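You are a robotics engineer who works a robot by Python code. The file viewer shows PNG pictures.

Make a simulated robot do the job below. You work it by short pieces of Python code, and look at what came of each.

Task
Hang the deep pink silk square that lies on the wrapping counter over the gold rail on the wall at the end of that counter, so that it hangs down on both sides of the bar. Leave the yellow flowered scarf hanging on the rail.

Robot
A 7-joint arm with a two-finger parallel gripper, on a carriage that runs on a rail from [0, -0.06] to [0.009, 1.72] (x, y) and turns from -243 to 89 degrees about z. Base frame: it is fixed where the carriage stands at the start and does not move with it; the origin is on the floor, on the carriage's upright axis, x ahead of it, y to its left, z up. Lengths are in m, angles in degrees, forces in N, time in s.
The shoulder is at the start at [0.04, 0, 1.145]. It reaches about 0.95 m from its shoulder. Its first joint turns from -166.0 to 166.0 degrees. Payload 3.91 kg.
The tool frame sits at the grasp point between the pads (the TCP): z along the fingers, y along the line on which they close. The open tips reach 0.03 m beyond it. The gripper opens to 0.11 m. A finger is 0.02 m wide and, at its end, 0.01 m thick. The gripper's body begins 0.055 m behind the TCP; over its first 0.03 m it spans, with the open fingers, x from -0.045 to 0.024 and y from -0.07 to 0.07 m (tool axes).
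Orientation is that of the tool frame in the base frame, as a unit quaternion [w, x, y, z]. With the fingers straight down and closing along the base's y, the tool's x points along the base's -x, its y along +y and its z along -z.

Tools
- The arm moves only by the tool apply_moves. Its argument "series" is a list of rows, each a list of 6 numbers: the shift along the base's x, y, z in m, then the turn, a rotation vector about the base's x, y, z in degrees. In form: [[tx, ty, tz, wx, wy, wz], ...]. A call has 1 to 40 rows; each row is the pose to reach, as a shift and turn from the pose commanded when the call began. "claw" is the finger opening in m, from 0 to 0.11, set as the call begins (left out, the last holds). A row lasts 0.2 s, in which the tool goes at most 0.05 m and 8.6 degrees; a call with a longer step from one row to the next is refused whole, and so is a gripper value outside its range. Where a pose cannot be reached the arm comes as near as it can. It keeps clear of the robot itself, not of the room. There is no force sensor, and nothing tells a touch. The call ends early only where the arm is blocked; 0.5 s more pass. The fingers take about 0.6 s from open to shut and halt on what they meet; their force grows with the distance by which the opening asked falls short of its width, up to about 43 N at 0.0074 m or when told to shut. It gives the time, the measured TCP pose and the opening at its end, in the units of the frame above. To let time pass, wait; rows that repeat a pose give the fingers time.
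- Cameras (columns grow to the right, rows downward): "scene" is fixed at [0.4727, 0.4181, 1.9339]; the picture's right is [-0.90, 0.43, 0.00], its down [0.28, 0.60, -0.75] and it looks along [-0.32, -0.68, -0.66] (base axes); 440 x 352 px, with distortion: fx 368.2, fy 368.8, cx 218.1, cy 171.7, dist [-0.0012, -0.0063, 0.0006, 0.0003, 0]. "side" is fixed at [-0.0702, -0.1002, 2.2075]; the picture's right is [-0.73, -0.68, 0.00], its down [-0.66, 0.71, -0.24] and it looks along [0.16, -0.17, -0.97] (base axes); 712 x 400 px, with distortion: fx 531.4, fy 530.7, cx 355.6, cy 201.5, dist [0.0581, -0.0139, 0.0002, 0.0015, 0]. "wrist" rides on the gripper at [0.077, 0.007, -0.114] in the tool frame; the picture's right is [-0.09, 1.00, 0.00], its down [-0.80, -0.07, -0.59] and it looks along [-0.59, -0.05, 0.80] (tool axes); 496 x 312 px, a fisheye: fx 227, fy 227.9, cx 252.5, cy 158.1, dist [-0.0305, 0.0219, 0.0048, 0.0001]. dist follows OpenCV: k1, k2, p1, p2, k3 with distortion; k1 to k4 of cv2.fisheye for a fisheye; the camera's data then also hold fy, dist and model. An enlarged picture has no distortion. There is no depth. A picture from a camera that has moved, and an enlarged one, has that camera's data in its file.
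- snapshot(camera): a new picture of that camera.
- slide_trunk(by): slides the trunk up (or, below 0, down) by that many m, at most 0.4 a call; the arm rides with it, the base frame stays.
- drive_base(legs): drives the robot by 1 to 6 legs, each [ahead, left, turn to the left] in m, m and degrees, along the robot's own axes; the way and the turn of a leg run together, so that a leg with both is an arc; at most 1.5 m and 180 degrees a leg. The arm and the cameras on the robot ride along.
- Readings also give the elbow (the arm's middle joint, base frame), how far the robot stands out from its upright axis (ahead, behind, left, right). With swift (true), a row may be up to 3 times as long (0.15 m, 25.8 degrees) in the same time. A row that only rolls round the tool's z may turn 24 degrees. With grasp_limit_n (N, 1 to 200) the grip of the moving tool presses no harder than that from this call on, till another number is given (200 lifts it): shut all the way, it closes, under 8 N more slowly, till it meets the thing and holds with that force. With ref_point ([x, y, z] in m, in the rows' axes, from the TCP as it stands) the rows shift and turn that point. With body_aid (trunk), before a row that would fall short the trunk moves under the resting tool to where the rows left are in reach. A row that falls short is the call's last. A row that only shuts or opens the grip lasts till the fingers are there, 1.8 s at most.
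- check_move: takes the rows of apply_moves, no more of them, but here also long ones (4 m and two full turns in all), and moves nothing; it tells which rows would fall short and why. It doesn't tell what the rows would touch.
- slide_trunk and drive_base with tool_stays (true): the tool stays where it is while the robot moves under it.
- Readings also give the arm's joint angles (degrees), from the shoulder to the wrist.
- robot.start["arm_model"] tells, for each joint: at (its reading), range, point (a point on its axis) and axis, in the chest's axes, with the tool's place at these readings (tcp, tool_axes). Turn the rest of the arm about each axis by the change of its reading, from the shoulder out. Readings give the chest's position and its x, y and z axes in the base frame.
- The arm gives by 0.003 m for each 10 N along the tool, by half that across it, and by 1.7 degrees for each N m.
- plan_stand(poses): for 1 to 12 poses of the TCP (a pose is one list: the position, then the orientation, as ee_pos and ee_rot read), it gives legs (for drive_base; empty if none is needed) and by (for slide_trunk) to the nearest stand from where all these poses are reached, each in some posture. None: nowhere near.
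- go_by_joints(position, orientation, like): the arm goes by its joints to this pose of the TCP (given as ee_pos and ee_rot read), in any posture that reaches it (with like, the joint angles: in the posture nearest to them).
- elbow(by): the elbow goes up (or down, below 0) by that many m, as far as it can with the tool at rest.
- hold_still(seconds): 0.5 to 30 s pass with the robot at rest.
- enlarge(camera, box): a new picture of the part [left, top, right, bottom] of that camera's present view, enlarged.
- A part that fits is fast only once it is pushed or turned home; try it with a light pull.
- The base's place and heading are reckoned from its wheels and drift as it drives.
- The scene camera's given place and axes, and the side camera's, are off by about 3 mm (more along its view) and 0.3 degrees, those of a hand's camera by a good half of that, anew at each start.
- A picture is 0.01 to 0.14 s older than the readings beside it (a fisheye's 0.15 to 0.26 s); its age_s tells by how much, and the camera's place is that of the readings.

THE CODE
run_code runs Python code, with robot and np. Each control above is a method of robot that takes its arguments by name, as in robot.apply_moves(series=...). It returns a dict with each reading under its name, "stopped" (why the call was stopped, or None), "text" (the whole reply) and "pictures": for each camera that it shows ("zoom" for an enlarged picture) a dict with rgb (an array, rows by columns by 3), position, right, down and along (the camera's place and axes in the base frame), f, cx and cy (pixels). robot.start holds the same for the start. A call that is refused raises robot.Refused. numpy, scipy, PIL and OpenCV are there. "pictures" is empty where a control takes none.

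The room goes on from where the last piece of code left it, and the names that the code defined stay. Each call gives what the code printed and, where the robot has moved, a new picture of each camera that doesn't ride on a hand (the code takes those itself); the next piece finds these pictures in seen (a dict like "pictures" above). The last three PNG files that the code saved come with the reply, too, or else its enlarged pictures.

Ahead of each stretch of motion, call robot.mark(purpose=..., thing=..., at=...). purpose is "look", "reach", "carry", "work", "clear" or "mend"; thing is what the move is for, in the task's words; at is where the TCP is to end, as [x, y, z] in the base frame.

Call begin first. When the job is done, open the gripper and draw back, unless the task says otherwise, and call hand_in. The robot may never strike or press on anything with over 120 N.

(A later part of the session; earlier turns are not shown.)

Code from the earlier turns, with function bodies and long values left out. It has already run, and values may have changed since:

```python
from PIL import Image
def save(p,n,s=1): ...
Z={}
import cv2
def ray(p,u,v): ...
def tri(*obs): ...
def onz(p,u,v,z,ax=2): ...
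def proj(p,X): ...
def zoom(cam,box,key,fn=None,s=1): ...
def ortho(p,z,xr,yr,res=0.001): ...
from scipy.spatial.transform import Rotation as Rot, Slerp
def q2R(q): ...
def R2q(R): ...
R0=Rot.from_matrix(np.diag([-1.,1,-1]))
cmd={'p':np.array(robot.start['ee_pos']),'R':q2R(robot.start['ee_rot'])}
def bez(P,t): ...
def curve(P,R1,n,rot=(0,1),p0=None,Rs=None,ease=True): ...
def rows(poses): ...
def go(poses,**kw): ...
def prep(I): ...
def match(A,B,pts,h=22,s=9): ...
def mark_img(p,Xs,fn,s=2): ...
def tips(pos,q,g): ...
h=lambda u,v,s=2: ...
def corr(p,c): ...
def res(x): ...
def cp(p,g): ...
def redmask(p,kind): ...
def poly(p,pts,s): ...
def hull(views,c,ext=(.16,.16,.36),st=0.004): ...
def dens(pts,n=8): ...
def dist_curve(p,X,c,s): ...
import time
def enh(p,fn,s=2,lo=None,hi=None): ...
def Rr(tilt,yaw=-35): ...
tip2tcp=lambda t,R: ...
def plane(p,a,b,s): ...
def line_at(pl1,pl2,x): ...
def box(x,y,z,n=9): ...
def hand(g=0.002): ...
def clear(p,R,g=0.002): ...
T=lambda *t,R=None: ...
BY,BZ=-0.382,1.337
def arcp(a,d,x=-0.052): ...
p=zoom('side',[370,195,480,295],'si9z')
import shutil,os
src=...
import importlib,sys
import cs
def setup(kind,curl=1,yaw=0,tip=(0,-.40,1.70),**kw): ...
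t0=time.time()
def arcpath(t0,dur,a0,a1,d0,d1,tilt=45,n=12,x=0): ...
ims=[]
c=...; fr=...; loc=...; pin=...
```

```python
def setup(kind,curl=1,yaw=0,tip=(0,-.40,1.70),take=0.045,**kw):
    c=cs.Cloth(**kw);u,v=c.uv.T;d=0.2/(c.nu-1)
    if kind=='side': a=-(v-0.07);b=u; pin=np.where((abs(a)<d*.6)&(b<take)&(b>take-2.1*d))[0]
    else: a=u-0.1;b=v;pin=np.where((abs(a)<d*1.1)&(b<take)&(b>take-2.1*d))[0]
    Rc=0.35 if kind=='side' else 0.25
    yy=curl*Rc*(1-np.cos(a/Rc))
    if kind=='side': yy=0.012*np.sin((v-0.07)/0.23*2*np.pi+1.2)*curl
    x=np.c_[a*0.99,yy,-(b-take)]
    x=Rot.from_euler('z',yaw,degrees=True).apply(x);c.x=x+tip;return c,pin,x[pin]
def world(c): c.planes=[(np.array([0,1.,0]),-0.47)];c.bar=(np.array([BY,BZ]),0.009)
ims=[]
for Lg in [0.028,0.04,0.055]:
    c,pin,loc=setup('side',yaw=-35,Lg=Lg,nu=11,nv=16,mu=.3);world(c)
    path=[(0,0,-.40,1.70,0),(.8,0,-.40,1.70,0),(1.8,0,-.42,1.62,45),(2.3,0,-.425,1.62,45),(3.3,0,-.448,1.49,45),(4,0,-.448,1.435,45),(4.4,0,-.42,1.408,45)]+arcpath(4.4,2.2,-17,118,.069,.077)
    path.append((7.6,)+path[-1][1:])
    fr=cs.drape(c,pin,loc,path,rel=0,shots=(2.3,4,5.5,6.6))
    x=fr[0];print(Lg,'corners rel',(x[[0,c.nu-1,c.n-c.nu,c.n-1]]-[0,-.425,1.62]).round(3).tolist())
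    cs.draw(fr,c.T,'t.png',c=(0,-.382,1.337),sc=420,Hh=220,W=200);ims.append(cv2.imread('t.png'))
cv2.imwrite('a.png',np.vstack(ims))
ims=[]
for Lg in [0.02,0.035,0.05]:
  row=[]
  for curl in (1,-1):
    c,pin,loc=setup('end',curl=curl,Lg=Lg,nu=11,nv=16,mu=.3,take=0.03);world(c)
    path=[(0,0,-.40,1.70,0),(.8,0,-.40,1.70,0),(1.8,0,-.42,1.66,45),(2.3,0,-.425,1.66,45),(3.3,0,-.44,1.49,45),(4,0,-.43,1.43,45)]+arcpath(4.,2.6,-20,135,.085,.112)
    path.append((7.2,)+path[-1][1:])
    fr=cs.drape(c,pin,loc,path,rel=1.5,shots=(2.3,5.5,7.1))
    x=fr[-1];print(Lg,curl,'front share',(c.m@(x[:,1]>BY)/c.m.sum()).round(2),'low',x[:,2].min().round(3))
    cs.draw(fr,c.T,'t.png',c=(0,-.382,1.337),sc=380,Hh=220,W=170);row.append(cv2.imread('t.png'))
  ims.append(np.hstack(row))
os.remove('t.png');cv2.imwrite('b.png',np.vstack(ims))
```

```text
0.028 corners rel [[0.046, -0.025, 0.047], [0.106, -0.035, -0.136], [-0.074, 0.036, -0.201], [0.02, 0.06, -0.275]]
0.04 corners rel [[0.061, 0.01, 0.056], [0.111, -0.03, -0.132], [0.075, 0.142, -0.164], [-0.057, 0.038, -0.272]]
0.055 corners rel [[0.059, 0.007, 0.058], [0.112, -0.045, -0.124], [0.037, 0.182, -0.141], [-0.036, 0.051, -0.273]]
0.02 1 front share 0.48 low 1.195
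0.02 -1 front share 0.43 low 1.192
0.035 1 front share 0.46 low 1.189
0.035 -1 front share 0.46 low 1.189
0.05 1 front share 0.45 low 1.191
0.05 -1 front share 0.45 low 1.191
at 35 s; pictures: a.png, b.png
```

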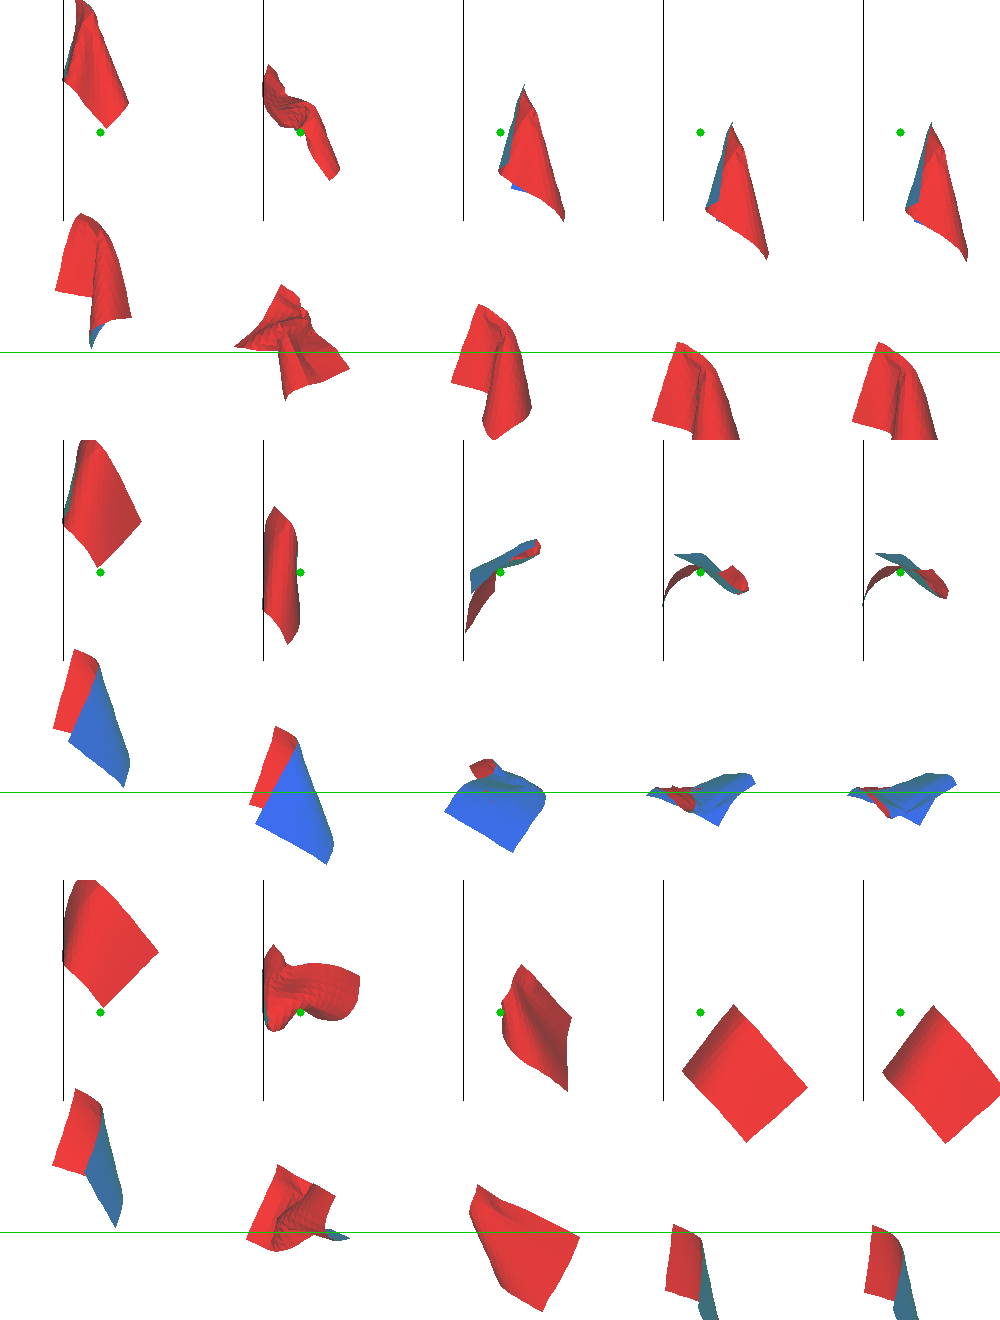

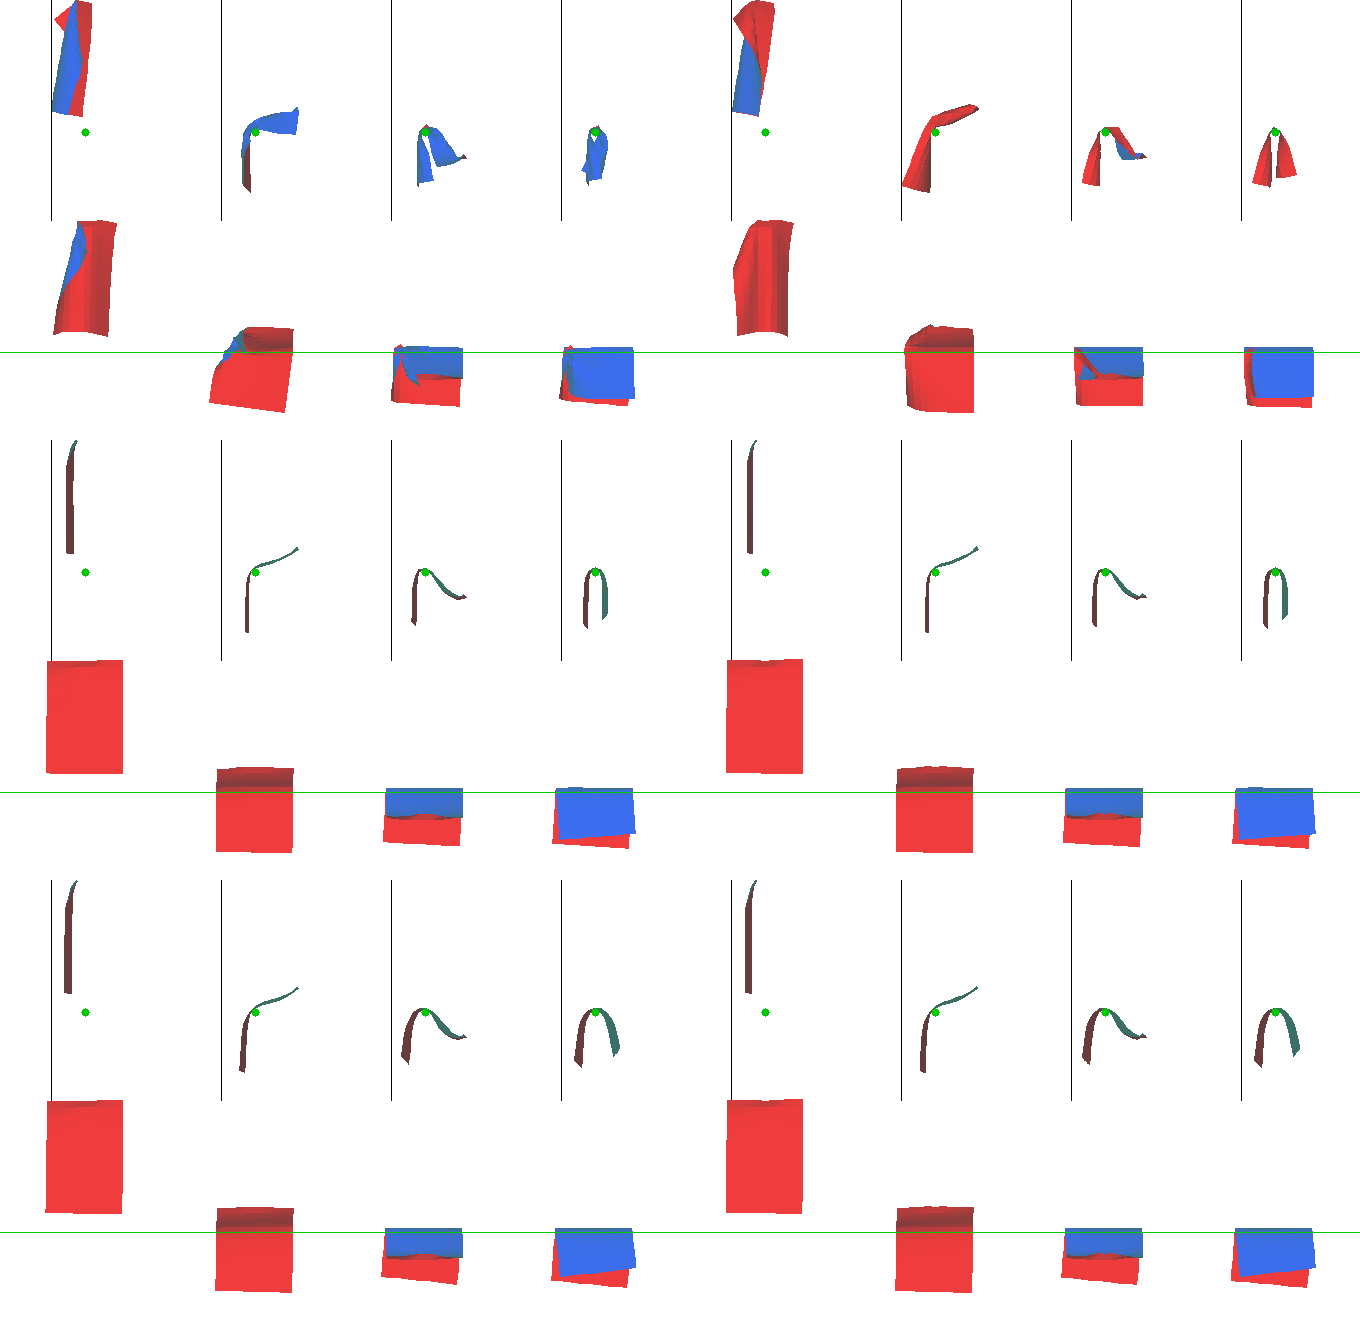

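```python
Rlay=Rot.from_euler('z',-35,degrees=True)*Rot.from_euler('x',-20,degrees=True)*R0
a1=curve([(0.10,-0.255,1.36),(0.27,-0.255,1.27),(0.385,-0.195,1.145)],Rlay,17,ease=False)
pe=tip2tcp((0.625,-0.075,0.915),Rlay)
a2=curve([(0.47,-0.15,1.05),(0.54,-0.11,0.965),pe],Rlay,15,p0=a1[-1][0],Rs=Rlay,ease=False)
lay=[(cmd['p']*0.6+a1[0][0]*0.4,cmd['R'])]+a1+a2
for p,R in lay:print(p.round(3),R.apply([0,0,1]).round(2))
print(robot.check_move(series=rows(lay))['text'])
sif=cp(Z['si_counter'],'si')
for uv in [(428,217),(520,133),(35,143),(107,88),(419,748),(825,322)]:print(uv,onz(sif,*h(*uv),0.899))
print('box top',tri((sif,*h(405,190)),(cp(Z['sc_counter'],'sc'),*h(141,595))))
```

```text
[-0.041 -0.29   1.324] [-0.   -0.71 -0.71]
[-0.024 -0.286  1.328] [-0.01 -0.69 -0.73]
[ 0.005 -0.28   1.33 ] [-0.02 -0.66 -0.75]
[ 0.034 -0.275  1.331] [-0.03 -0.64 -0.77]
[ 0.064 -0.27   1.328] [-0.04 -0.62 -0.78]
[ 0.092 -0.266  1.323] [-0.06 -0.6  -0.8 ]
[ 0.121 -0.261  1.316] [-0.07 -0.57 -0.82]
[ 0.149 -0.257  1.307] [-0.08 -0.55 -0.83]
[ 0.176 -0.253  1.296] [-0.09 -0.52 -0.85]
[ 0.203 -0.249  1.284] [-0.1  -0.5  -0.86]
[ 0.229 -0.244  1.27 ] [-0.11 -0.47 -0.87]
[ 0.254 -0.239  1.255] [-0.13 -0.45 -0.89]
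[ 0.278 -0.233  1.239] [-0.14 -0.42 -0.9 ]
[ 0.301 -0.227  1.222] [-0.15 -0.39 -0.91]
[ 0.324 -0.22   1.204] [-0.16 -0.36 -0.92]
[ 0.345 -0.213  1.185] [-0.17 -0.34 -0.93]
[ 0.366 -0.204  1.165] [-0.18 -0.31 -0.93]
[ 0.385 -0.195  1.145] [-0.2  -0.28 -0.94]
[ 0.4   -0.187  1.129] [-0.2  -0.28 -0.94]
[ 0.414 -0.18   1.112] [-0.2  -0.28 -0.94]
[ 0.429 -0.172  1.096] [-0.2  -0.28 -0.94]
[ 0.443 -0.164  1.08 ] [-0.2  -0.28 -0.94]
[ 0.458 -0.156  1.064] [-0.2  -0.28 -0.94]
[ 0.473 -0.148  1.048] [-0.2  -0.28 -0.94]
[ 0.488 -0.139  1.033] [-0.2  -0.28 -0.94]
[ 0.504 -0.131  1.018] [-0.2  -0.28 -0.94]
[ 0.52  -0.122  1.004] [-0.2  -0.28 -0.94]
[ 0.537 -0.114  0.99 ] [-0.2  -0.28 -0.94]
[ 0.554 -0.105  0.978] [-0.2  -0.28 -0.94]
[ 0.572 -0.095  0.967] [-0.2  -0.28 -0.94]
[ 0.591 -0.086  0.957] [-0.2  -0.28 -0.94]
[ 0.611 -0.076  0.949] [-0.2  -0.28 -0.94]
[ 0.631 -0.067  0.943] [-0.2  -0.28 -0.94]
every row is in reach
(428, 217) [ 0.7145 -0.2159  0.899 ]
(520, 133) [ 0.7151 -0.3552  0.899 ]
(35, 143) [1.1029 0.0251 0.899 ]
(107, 88) [ 1.0979 -0.0735  0.899 ]
(419, 748) [0.2936 0.1768 0.899 ]
(825, 322) [ 0.31   -0.4266  0.899 ]
box top (array([ 0.7128, -0.2138,  0.9691]), [0.0, 0.0])
at 35 s; pictures: scene, side
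```

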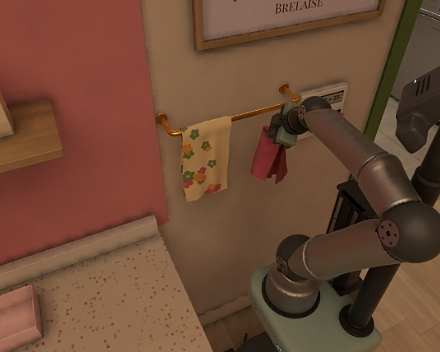

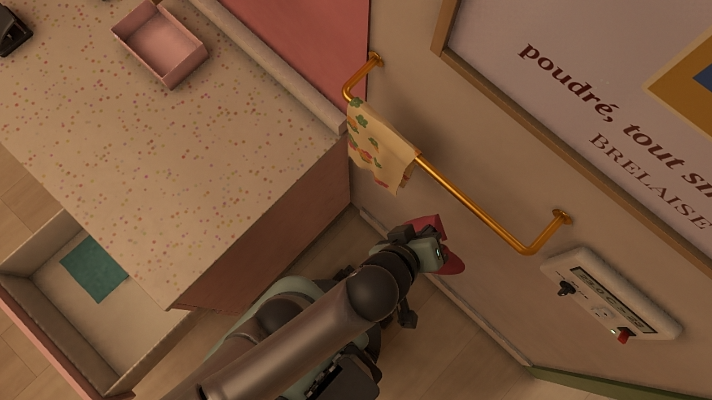

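```python
a1=curve([(0.10,-0.255,1.36),(0.27,-0.255,1.28),(0.385,-0.195,1.155)],Rlay,17,ease=False)
pe=tip2tcp((0.62,-0.075,0.915),Rlay)
a2=curve([(0.47,-0.15,1.055),(0.54,-0.11,0.965),pe],Rlay,15,p0=a1[-1][0],Rs=Rlay,ease=False)
lay=[(cmd['p']*0.6+a1[0][0]*0.4,cmd['R'])]+a1+a2
robot.mark(purpose='mend',thing='deep pink silk square',at=list(map(float,pe)))
r=go(lay)
p=robot.snapshot(camera='wrist')['pictures']['wrist'];Z['w10']=p;mark_img(p,[],'a.png',2)
p=zoom('scene',[30,262,170,352],'sc10z');mark_img(p,[],'b.png',2)
p=zoom('side',[90,90,290,260],'si10z');mark_img(p,[],'c.png',1.8)
```

```text
t: 41.8
ee_pos: [0.6258, -0.066, 0.9431]
ee_rot: [-0.052, 0.296, 0.939, -0.165]
finger_gap: 0.0018
joint angles: [150.4, -68.2, 123.3, 77.0, 36.8, 67.5, 9.9]
elbow: [0.366, 0.1506, 1.2663]
joints allow a turn about the tool's z of: [170.0, -190.0]
trunk travel left (down, up): [-0.59, 0.0]
robot x, y, heading: [-0.0022, -0.0002, -0.1]
stands out: [0.724, 0.209, 1.931, 0.27]
chest position: [-0.0003, -0.0006, 1.145]
chest axes: [[1.0, 0.0, -0.0001], [0.0, 1.0, 0.0], [0.0001, 0.0, 1.0]]
stopped None err [-0.0001  0.0006 -0.0001] [ 0.05 -0.04  0.01]
at 42 s; pictures: scene, side, a.png, b.png, c.png
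```

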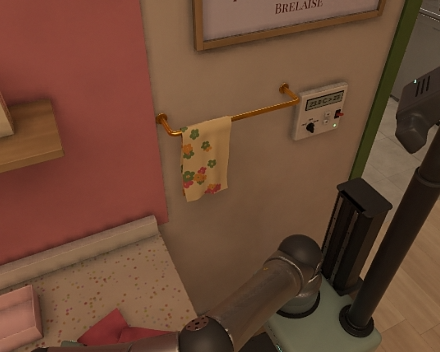

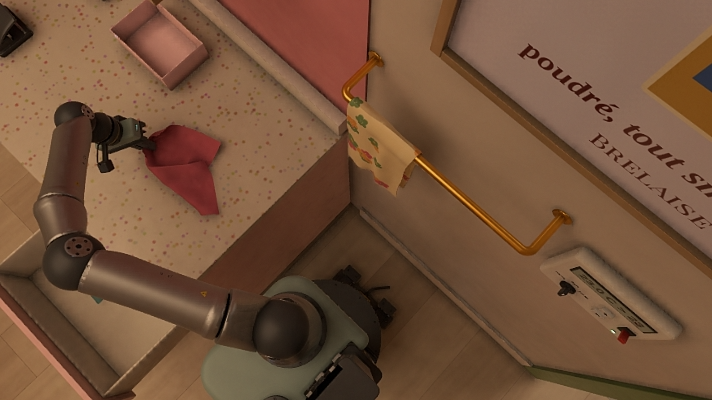

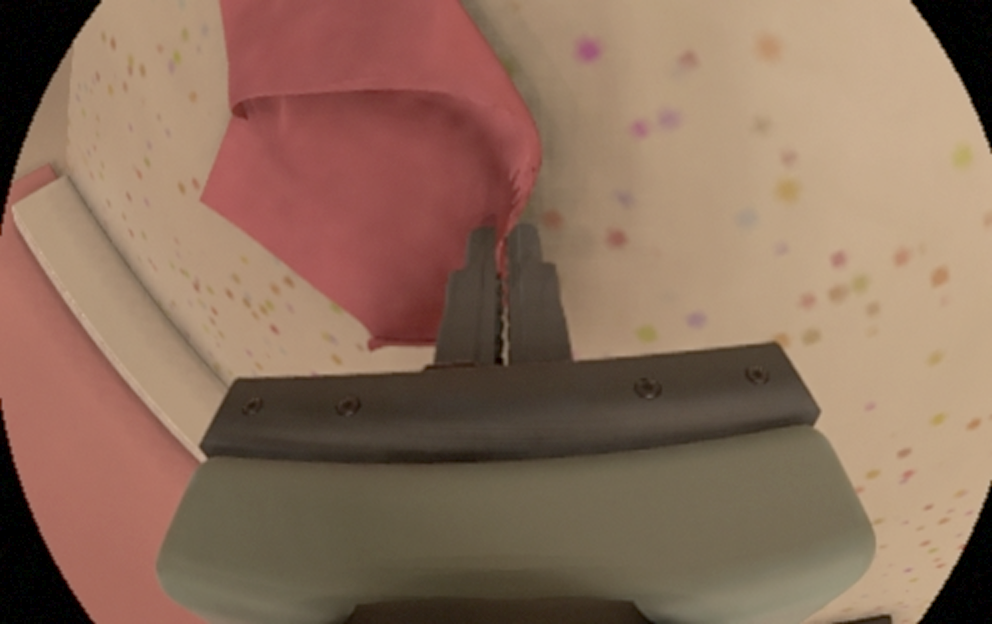

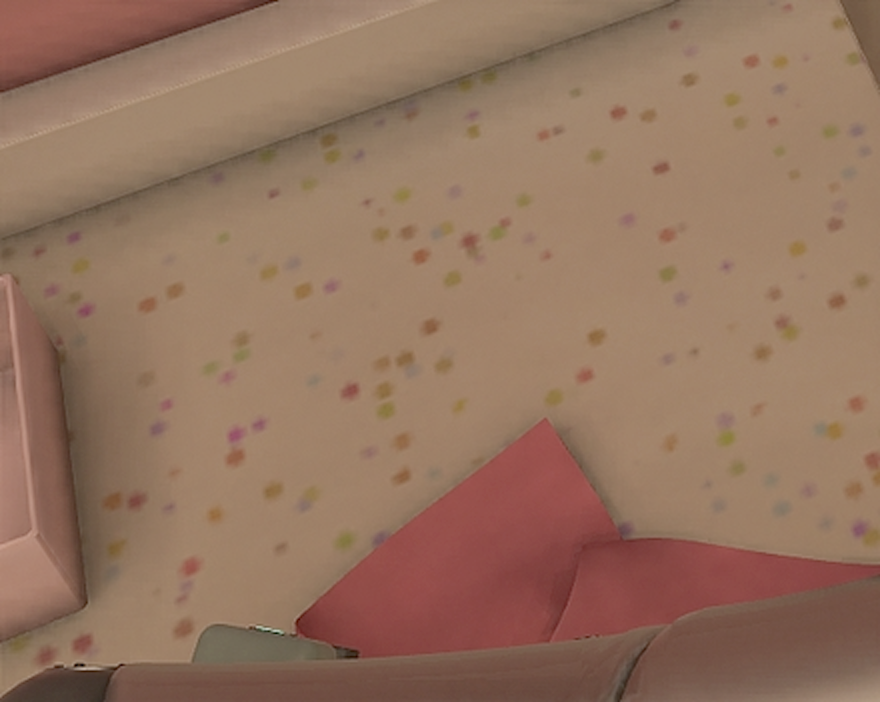

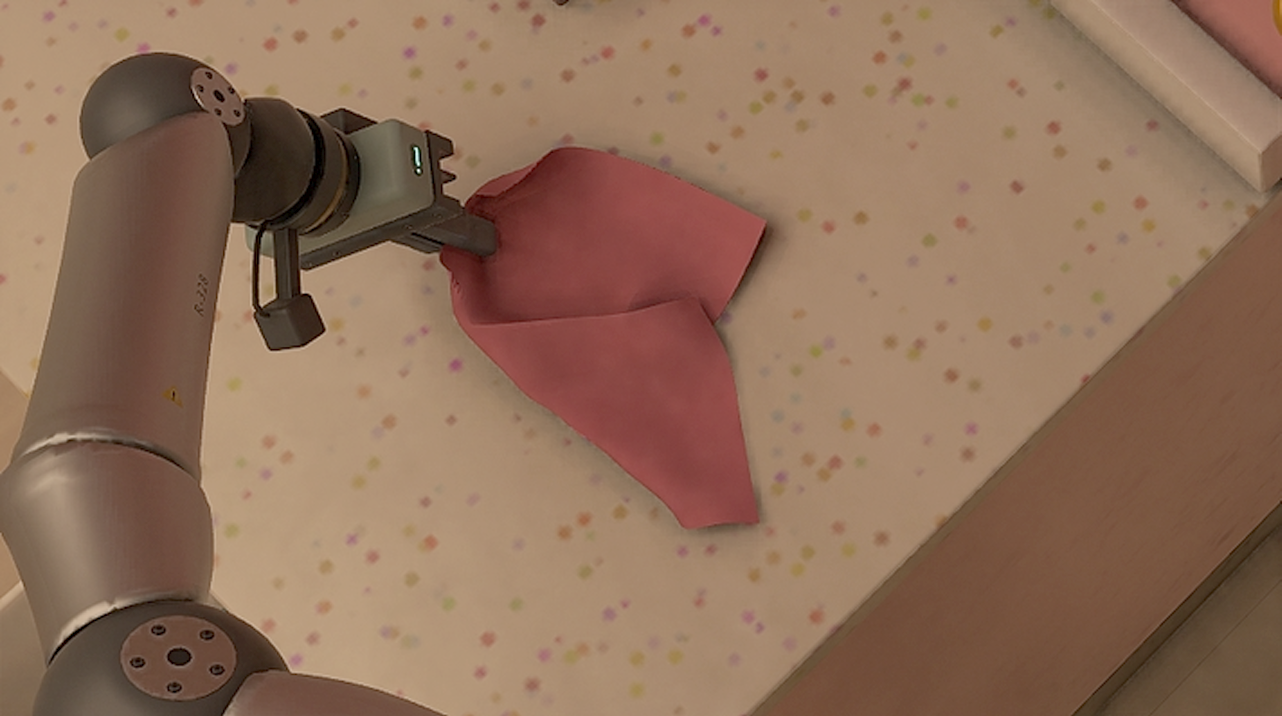

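```python
si10,sc10,w10=cp(Z['si10z'],'si'),cp(Z['sc10z'],'sc'),cp(Z['w10'],'w')
Cc=tri((si10,*h(767,221,1.8)),(sc10,*h(546,418)),(w10,*h(201,201)));print('C',Cc)
for uv in [(767,221),(700,188),(640,163),(590,149),(713,320),(758,522),(683,527),(470,322),(690,296)]:print(uv,onz(si10,*h(*uv,1.8),0.902))
for uv in [(546,418),(450,490),(380,545),(300,620)]:print(uv,onz(sc10,*h(*uv),0.902))
am=robot.start['arm_model']
def fk(q):
    Rt=Rot.identity();t=np.zeros(3);pts=[]
    for i in range(7):
        P=np.array(am['point'][i]);Ri=Rot.from_rotvec(np.array(am['axis'][i])*np.radians(q[i]-am['at'][i]))
        pts.append(Rt.apply(P)+t);t=t+Rt.apply(P-Ri.apply(P));Rt=Rt*Ri
    ch=np.array([0,0,1.1445])
    return Rt.apply(am['tcp'])+t+ch,Rt*Rot.from_matrix(np.array(am['tool_axes']).T),np.array(pts)+ch
print(fk(r['joint angles'])[0])
```

```text
C (array([ 0.5032, -0.2038,  0.9181]), [0.0004, 0.0009, 0.0008])
(767, 221) [ 0.5101 -0.2055  0.902 ]
(700, 188) [ 0.5561 -0.1919  0.902 ]
(640, 163) [ 0.5954 -0.1777  0.902 ]
(590, 149) [ 0.625  -0.1626  0.902 ]
(713, 320) [ 0.4876 -0.1389  0.902 ]
(758, 522) [ 0.3756 -0.071   0.902 ]
(683, 527) [ 0.406  -0.0382  0.902 ]
(470, 322) [ 0.595  -0.0364  0.902 ]
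(690, 296) [ 0.5091 -0.1398  0.902 ]
(546, 418) [ 0.5035 -0.2126  0.902 ]
(450, 490) [ 0.5525 -0.1965  0.902 ]
(380, 545) [ 0.587 -0.184  0.902]
(300, 620) [ 0.6258 -0.1648  0.902 ]
[ 0.62626514 -0.06691007  0.94286333]
at 42 s; pictures: none, as the robot has not moved
```

```python
Rg=Rot.from_euler('z',19,degrees=True)*R0
hv=np.array([0.595,-0.152,0.99])
mv=[(cmd['p'].copy(),cmd['R'])]+curve([cmd['p']+[0.012,0.02,0.07],(0.61,-0.11,1.03),hv],Rg,10,rot=(0.2,1.0))
print(robot.check_move(series=rows(mv))['text'])
robot.mark(purpose='mend',thing='deep pink silk square',at=list(map(float,hv)))
r=go(mv,claw=0.04)
p=robot.snapshot(camera='wrist')['pictures']['wrist'];Z['w11']=p;mark_img(p,[],'a.png',2)
p=zoom('scene',[30,262,170,352],'sc11z');mark_img(p,[],'b.png',2)
p=zoom('side',[90,80,270,230],'si11z');mark_img(p,[],'c.png',1.8)
```

```text
every row is in reach
t: 44.7
ee_pos: [0.5953, -0.1524, 0.9892]
ee_rot: [0.0, -0.167, 0.986, 0.001]
finger_gap: 0.0402
joint angles: [158.4, -58.9, 119.2, 89.6, 55.3, 65.6, -71.2]
elbow: [0.3636, 0.0933, 1.3231]
joints allow a turn about the tool's z of: [250.0, -100.0]
trunk travel left (down, up): [-0.59, 0.0]
robot x, y, heading: [-0.0022, -0.0002, -0.1]
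stands out: [0.651, 0.209, 1.931, 0.27]
chest position: [0.0001, 0.0, 1.144]
chest axes: [[1.0, 0.0, 0.0], [0.0, 1.0, -0.0001], [0.0, 0.0001, 1.0]]
stopped None err [ 0.0003 -0.0004 -0.0008] [0.11 0.02 0.23]
at 45 s; pictures: scene, side, a.png, b.png, c.png
```

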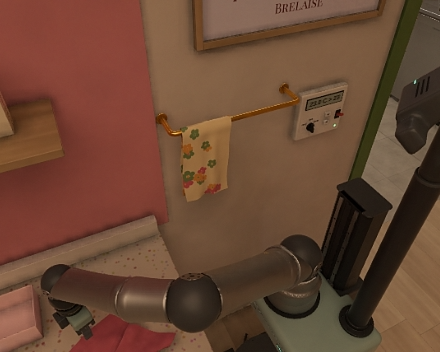

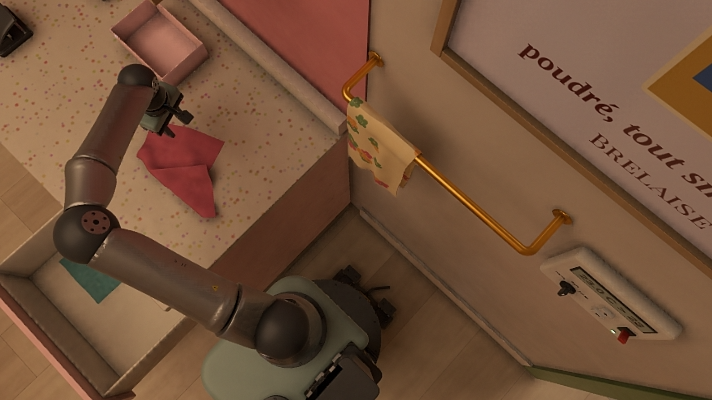

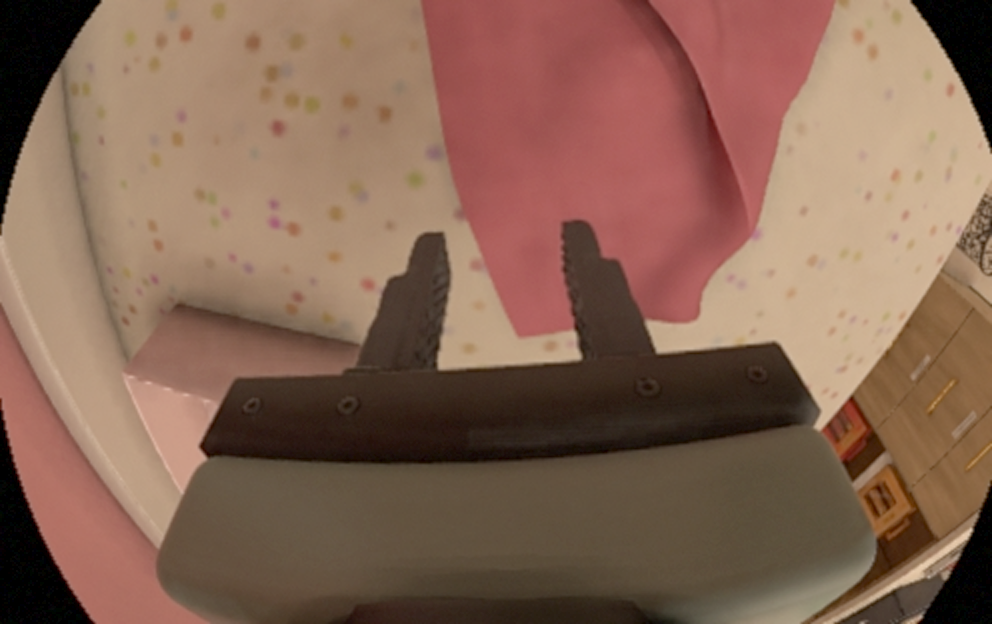

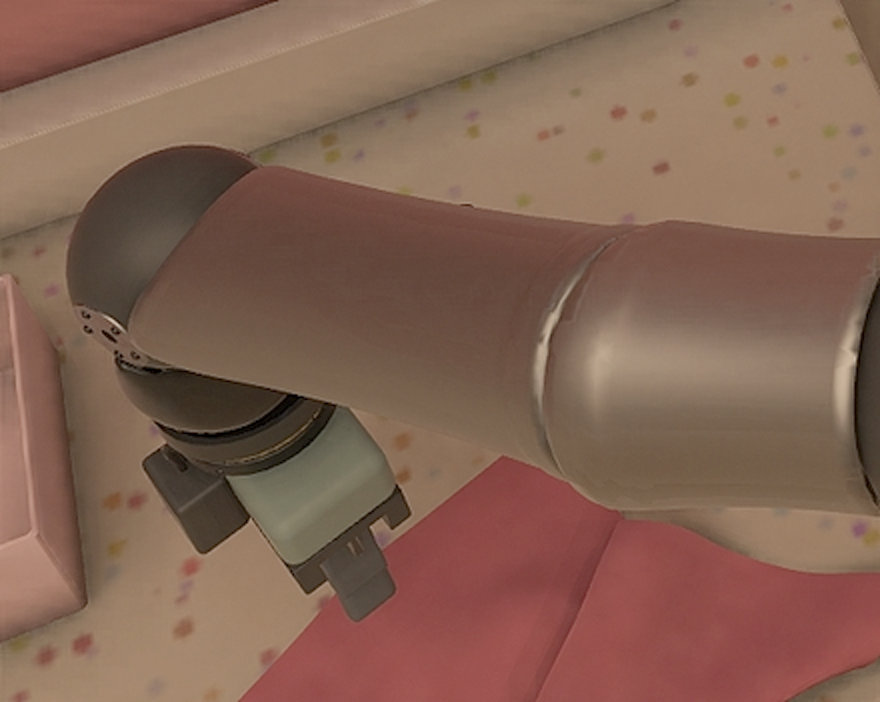

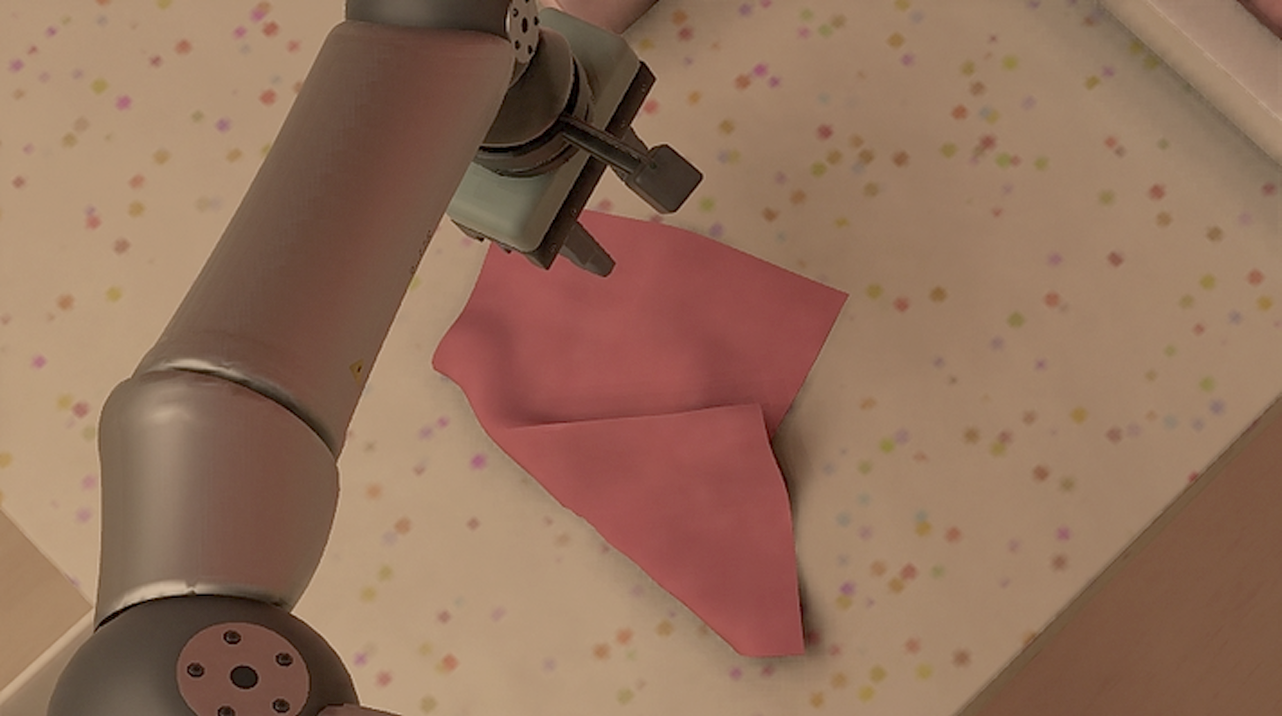

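```python
si11,sc11,w11=cp(Z['si11z'],'si'),cp(Z['sc11z'],'sc'),cp(Z['w11'],'w')
for uv in [(519,336),(495,285),(470,228),(452,175),(443,130),(435,80),(422,0)]:print('w',uv,onz(w11,*h(*uv),0.901))
for uv in [(848,295),(780,265),(715,238),(670,225),(585,210)]:print('si',uv,onz(si11,*h(*uv,1.8),0.901))
for uv in [(503,457),(400,540),(300,635),(242,700)]:print('sc',uv,onz(sc11,*h(*uv),0.901))
Ao=ortho(w11,0.901,(0.42,0.76),(-0.28,0.02));Bo=ortho(si11,0.901,(0.42,0.76),(-0.28,0.02))
Image.fromarray(np.hstack([Ao,Bo])).resize((340*4,600)).save('a.png')
```

```text
w (519, 336) [ 0.6777 -0.126   0.901 ]
w (495, 285) [ 0.6479 -0.1469  0.901 ]
w (470, 228) [ 0.6188 -0.1663  0.901 ]
w (452, 175) [ 0.5939 -0.1802  0.901 ]
w (443, 130) [ 0.5735 -0.1885  0.901 ]
w (435, 80) [ 0.5516 -0.1966  0.901 ]
w (422, 0) [ 0.5172 -0.2096  0.901 ]
si (848, 295) [ 0.5052 -0.2127  0.901 ]
si (780, 265) [ 0.5449 -0.1993  0.901 ]
si (715, 238) [ 0.5824 -0.1856  0.901 ]
si (670, 225) [ 0.606  -0.1739  0.901 ]
si (585, 210) [ 0.6465 -0.1479  0.901 ]
sc (503, 457) [ 0.5266 -0.2026  0.901 ]
sc (400, 540) [ 0.5784 -0.1831  0.901 ]
sc (300, 635) [ 0.6271 -0.1586  0.901 ]
sc (242, 700) [ 0.6546 -0.1407  0.901 ]
at 45 s; pictures: a.png
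```

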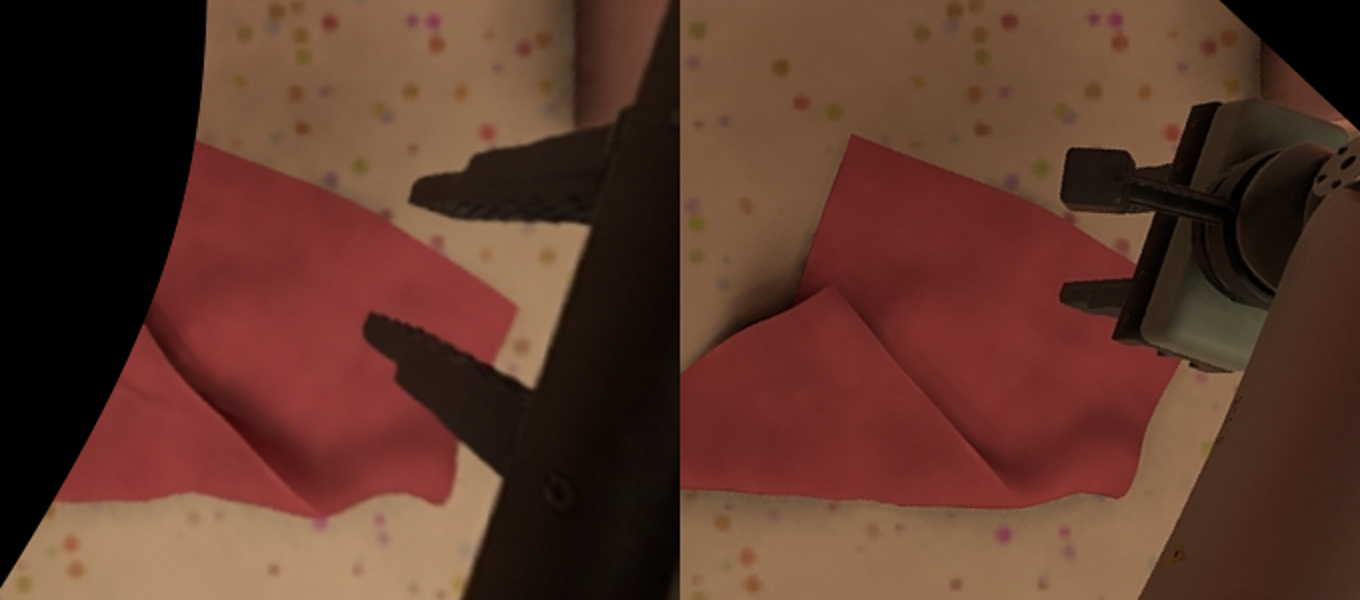

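```python
Rg2=Rot.from_euler('z',26.5,degrees=True)*Rot.from_euler('x',1.2,degrees=True)*R0
pg=np.array([0.587,-0.1635,0.928])
dn=curve([(0.588,-0.163,0.965),pg+[0,0,0.004]],Rg2,5,rot=(0,0.7))+[(pg,Rg2)]
robot.mark(purpose='mend',thing='deep pink silk square',at=list(map(float,pg)))
r=go(dn)
p=zoom('wrist',[190,75,330,163],'w12z');mark_img(p,[],'a.png',1.5)
if r['stopped'] is None and r['ee_pos'][2]>0.929:
    r=go([(pg,Rg2)],claw=0.0)
p=robot.snapshot(camera='wrist')['pictures']['wrist'];mark_img(p,[],'b.png',2)
p=zoom('side',[110,90,250,220],'si12z');mark_img(p,[],'c.png',1.8)
```

```text
t: 46.3
ee_pos: [0.5868, -0.1647, 0.931]
ee_rot: [-0.003, -0.229, 0.973, 0.012]
finger_gap: 0.0399
joint angles: [160.8, -64.7, 121.3, 90.3, 61.4, 63.2, -83.1]
elbow: [0.3813, 0.0853, 1.2911]
joints allow a turn about the tool's z of: [260.0, -90.0]
trunk travel left (down, up): [-0.59, 0.0]
robot x, y, heading: [-0.0022, -0.0002, -0.1]
stands out: [0.645, 0.209, 1.931, 0.27]
chest position: [-0.0003, -0.0, 1.1462]
chest axes: [[1.0, 0.0, 0.0003], [0.0, 1.0, -0.0001], [-0.0003, 0.0001, 1.0]]
stopped None err [-0.0002 -0.0012  0.003 ] [ 0.19  0.11 -0.01]
t: 47.1
ee_pos: [0.5887, -0.1649, 0.9312]
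ee_rot: [-0.002, -0.229, 0.973, 0.011]
finger_gap: 0.0001
joint angles: [160.8, -64.7, 121.3, 90.3, 61.4, 63.1, -83.2]
elbow: [0.3813, 0.0853, 1.2911]
joints allow a turn about the tool's z of: [260.0, -90.0]
trunk travel left (down, up): [-0.59, 0.0]
robot x, y, heading: [-0.0022, -0.0002, -0.1]
stands out: [0.645, 0.209, 1.931, 0.27]
chest position: [-0.0003, -0.0001, 1.1461]
chest axes: [[1.0, 0.0, 0.0003], [0.0, 1.0, 0.0], [-0.0003, 0.0, 1.0]]
stopped None err [ 0.0017 -0.0014  0.0032] [ 0.1  -0.02 -0.01]
at 47 s; pictures: scene, side, a.png, b.png, c.png
```

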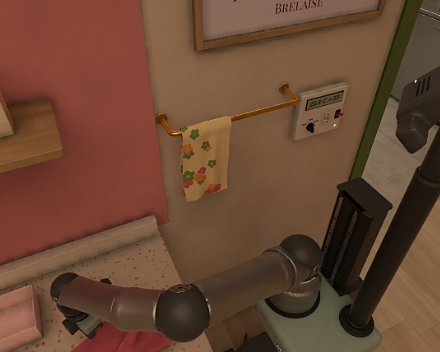

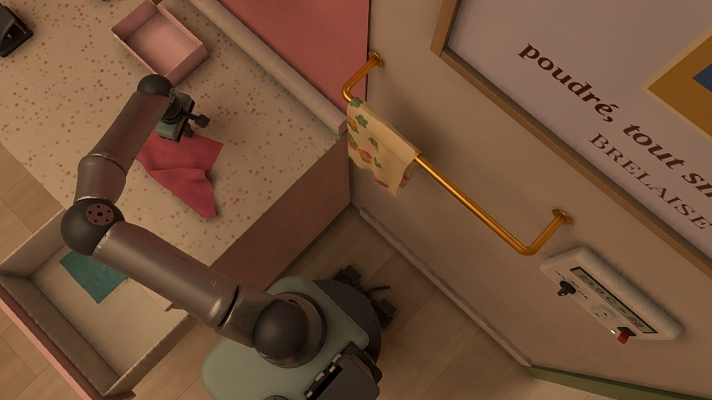

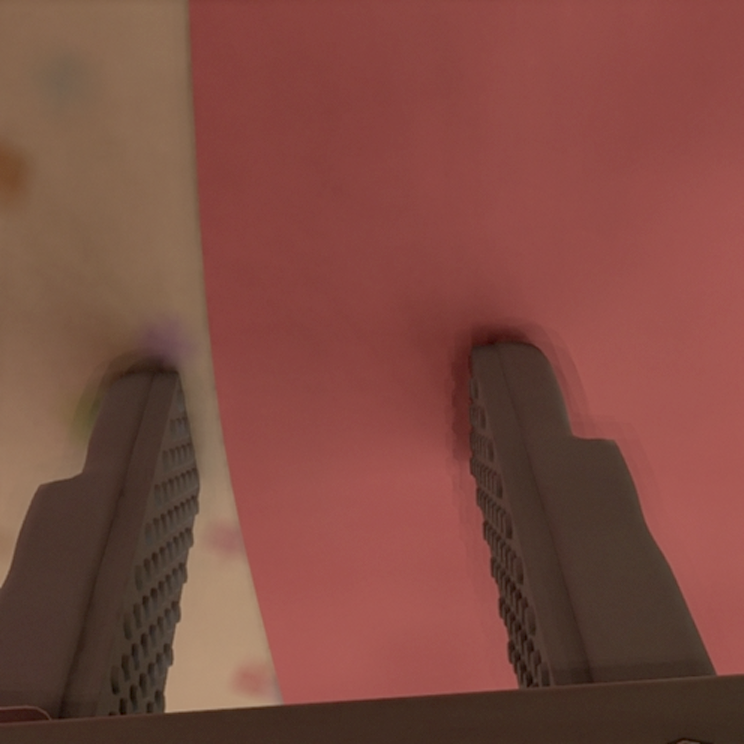

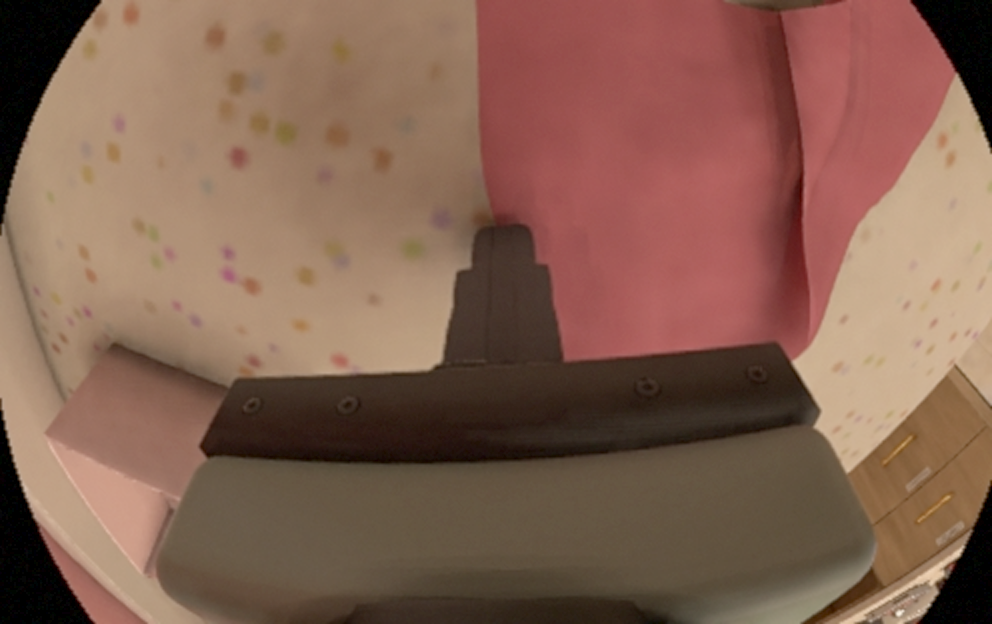

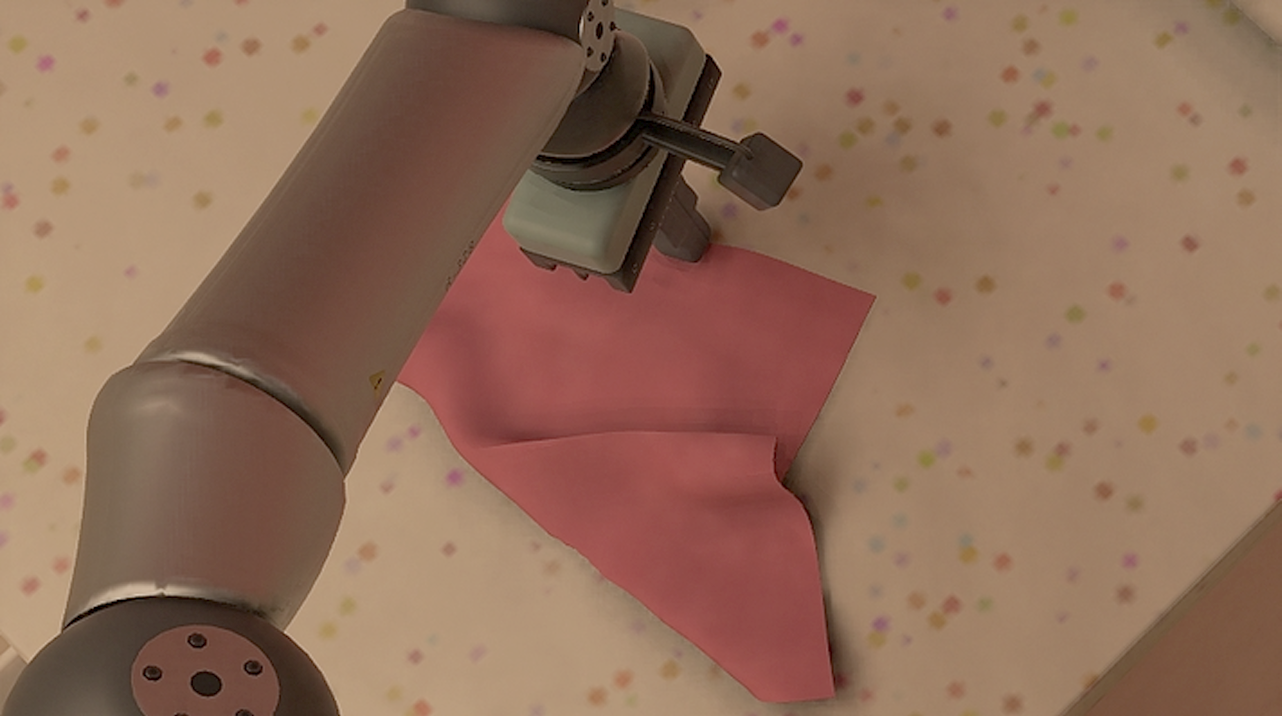

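```python
si12=cp(Z['si12z'],'si');w12=cp(robot.snapshot(camera='wrist')['pictures']['wrist'],'w')
print('C',onz(si12,*h(875,296,1.8),0.901),[onz(w12,*h(*uv),0.901) for uv in [(477,0),(480,140),(493,215)]])
Rg3=Rot.from_euler('z',26.5,degrees=True)*Rot.from_euler('x',-0.1,degrees=True)*R0
pg=np.array([0.5755,-0.139,0.926])
robot.mark(purpose='mend',thing='deep pink silk square',at=list(map(float,pg)))
r=go([(cmd['p']+[0,0,0.013],Rg3)])
r=go([(np.array([0.580,-0.148,0.943]),Rg3),(pg+[0,0,0.013],Rg3),(pg+[0,0,0.005],Rg3),(pg,Rg3)],claw=0.042)
p=zoom('wrist',[190,75,330,163],'w13z');mark_img(p,[],'a.png',1.8)
```

```text
C [ 0.5036 -0.207   0.901 ] [array([ 0.5132, -0.2042,  0.901 ]), array([ 0.5553, -0.1874,  0.901 ]), array([ 0.5787, -0.1741,  0.901 ])]
t: 47.8
ee_pos: [0.5874, -0.1635, 0.9401]
ee_rot: [0.0, -0.229, 0.973, 0.001]
finger_gap: 0.0001
joint angles: [159.6, -63.9, 120.2, 91.2, 60.8, 62.7, -82.8]
elbow: [0.3795, 0.092, 1.2942]
joints allow a turn about the tool's z of: [260.0, -90.0]
trunk travel left (down, up): [-0.59, 0.0]
robot x, y, heading: [-0.0022, -0.0002, -0.1]
stands out: [0.643, 0.209, 1.931, 0.27]
chest position: [0.0002, -0.0, 1.146]
chest axes: [[1.0, 0.0, -0.0002], [0.0, 1.0, -0.0001], [0.0002, 0.0001, 1.0]]
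stopped None err [ 0.0004  0.     -0.0009] [ 0.2   0.07 -0.01]
t: 48.7
ee_pos: [0.5778, -0.1395, 0.9315]
ee_rot: [0.001, -0.229, 0.973, 0.0]
finger_gap: 0.0414
joint angles: [156.3, -63.3, 120.7, 95.2, 62.2, 60.2, -83.0]
elbow: [0.3715, 0.1124, 1.2979]
joints allow a turn about the tool's z of: [260.0, -90.0]
trunk travel left (down, up): [-0.59, 0.0]
robot x, y, heading: [-0.0022, -0.0002, -0.1]
stands out: [0.632, 0.209, 1.931, 0.27]
chest position: [-0.0007, 0.0001, 1.1463]
chest axes: [[1.0, 0.0, 0.0007], [0.0, 1.0, -0.0002], [-0.0007, 0.0002, 1.0]]
stopped None err [ 0.0023 -0.0005  0.0055] [ 0.12 -0.07 -0.01]
at 49 s; pictures: scene, side, a.png
```

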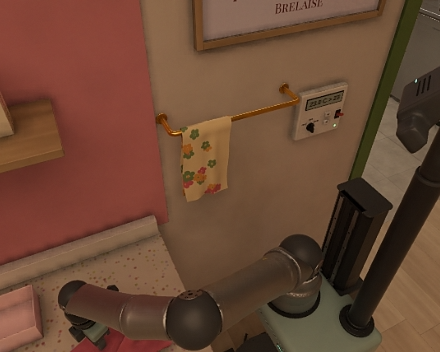

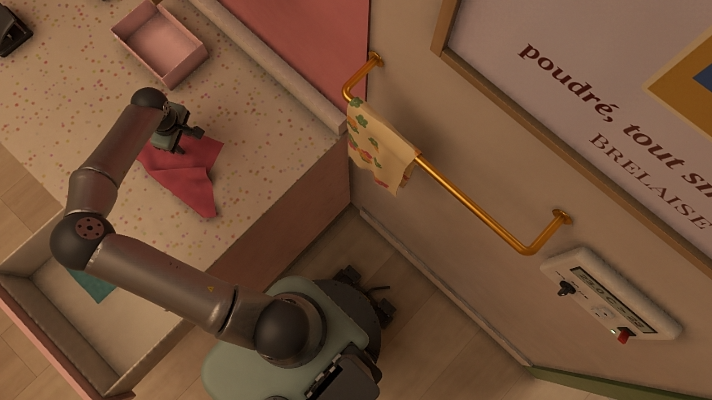

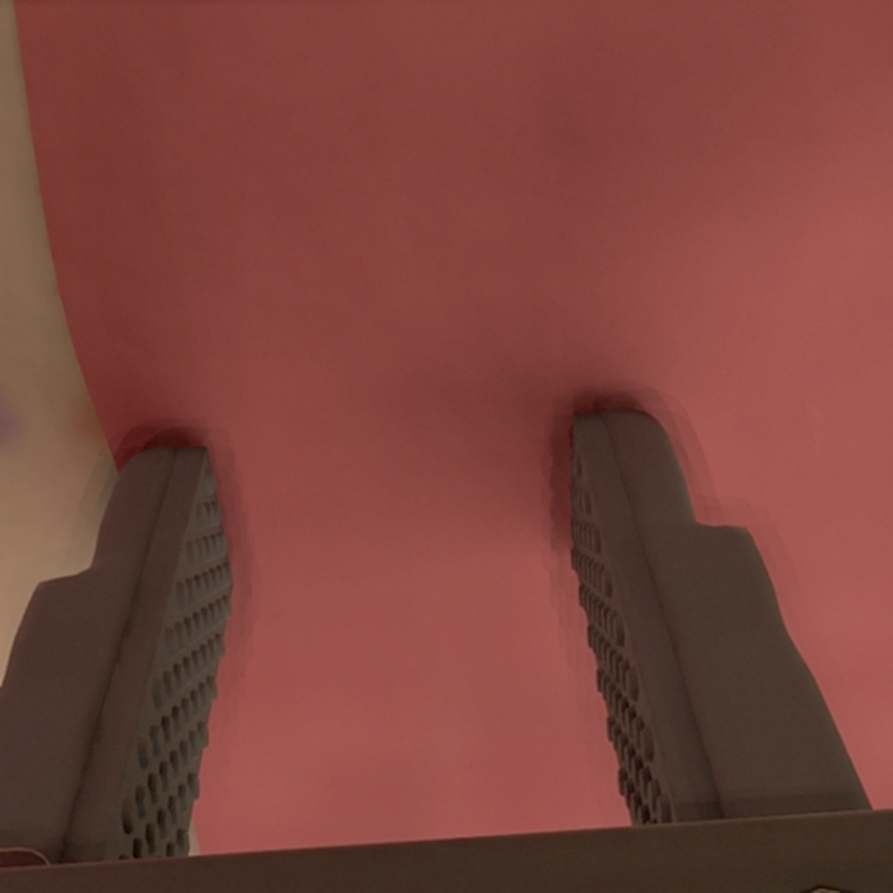

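```python
robot.mark(purpose='mend',thing='deep pink silk square',at=list(map(float,pg)))
r=go([(pg,Rg3)],claw=0.0)
p=zoom('wrist',[170,55,350,168],'w14z');mark_img(p,[],'a.png',1.8)
p=zoom('side',[110,90,250,220],'si14z');mark_img(p,[],'b.png',1.8)
```

```text
t: 50.2
ee_pos: [0.5782, -0.14, 0.9315]
ee_rot: [0.0, -0.228, 0.974, -0.001]
finger_gap: 0.0062
joint angles: [156.2, -63.4, 120.6, 95.1, 62.1, 60.3, -82.7]
elbow: [0.3753, 0.1108, 1.2965]
joints allow a turn about the tool's z of: [260.0, -90.0]
trunk travel left (down, up): [-0.59, 0.0]
robot x, y, heading: [-0.0022, -0.0002, -0.1]
stands out: [0.633, 0.209, 1.931, 0.27]
chest position: [-0.0005, -0.0001, 1.1461]
chest axes: [[1.0, -0.0001, 0.0005], [0.0001, 1.0, 0.0], [-0.0005, 0.0, 1.0]]
stopped None err [ 0.0027 -0.001   0.0055] [-0.02  0.02 -0.15]
at 50 s; pictures: scene, side, a.png, b.png
```

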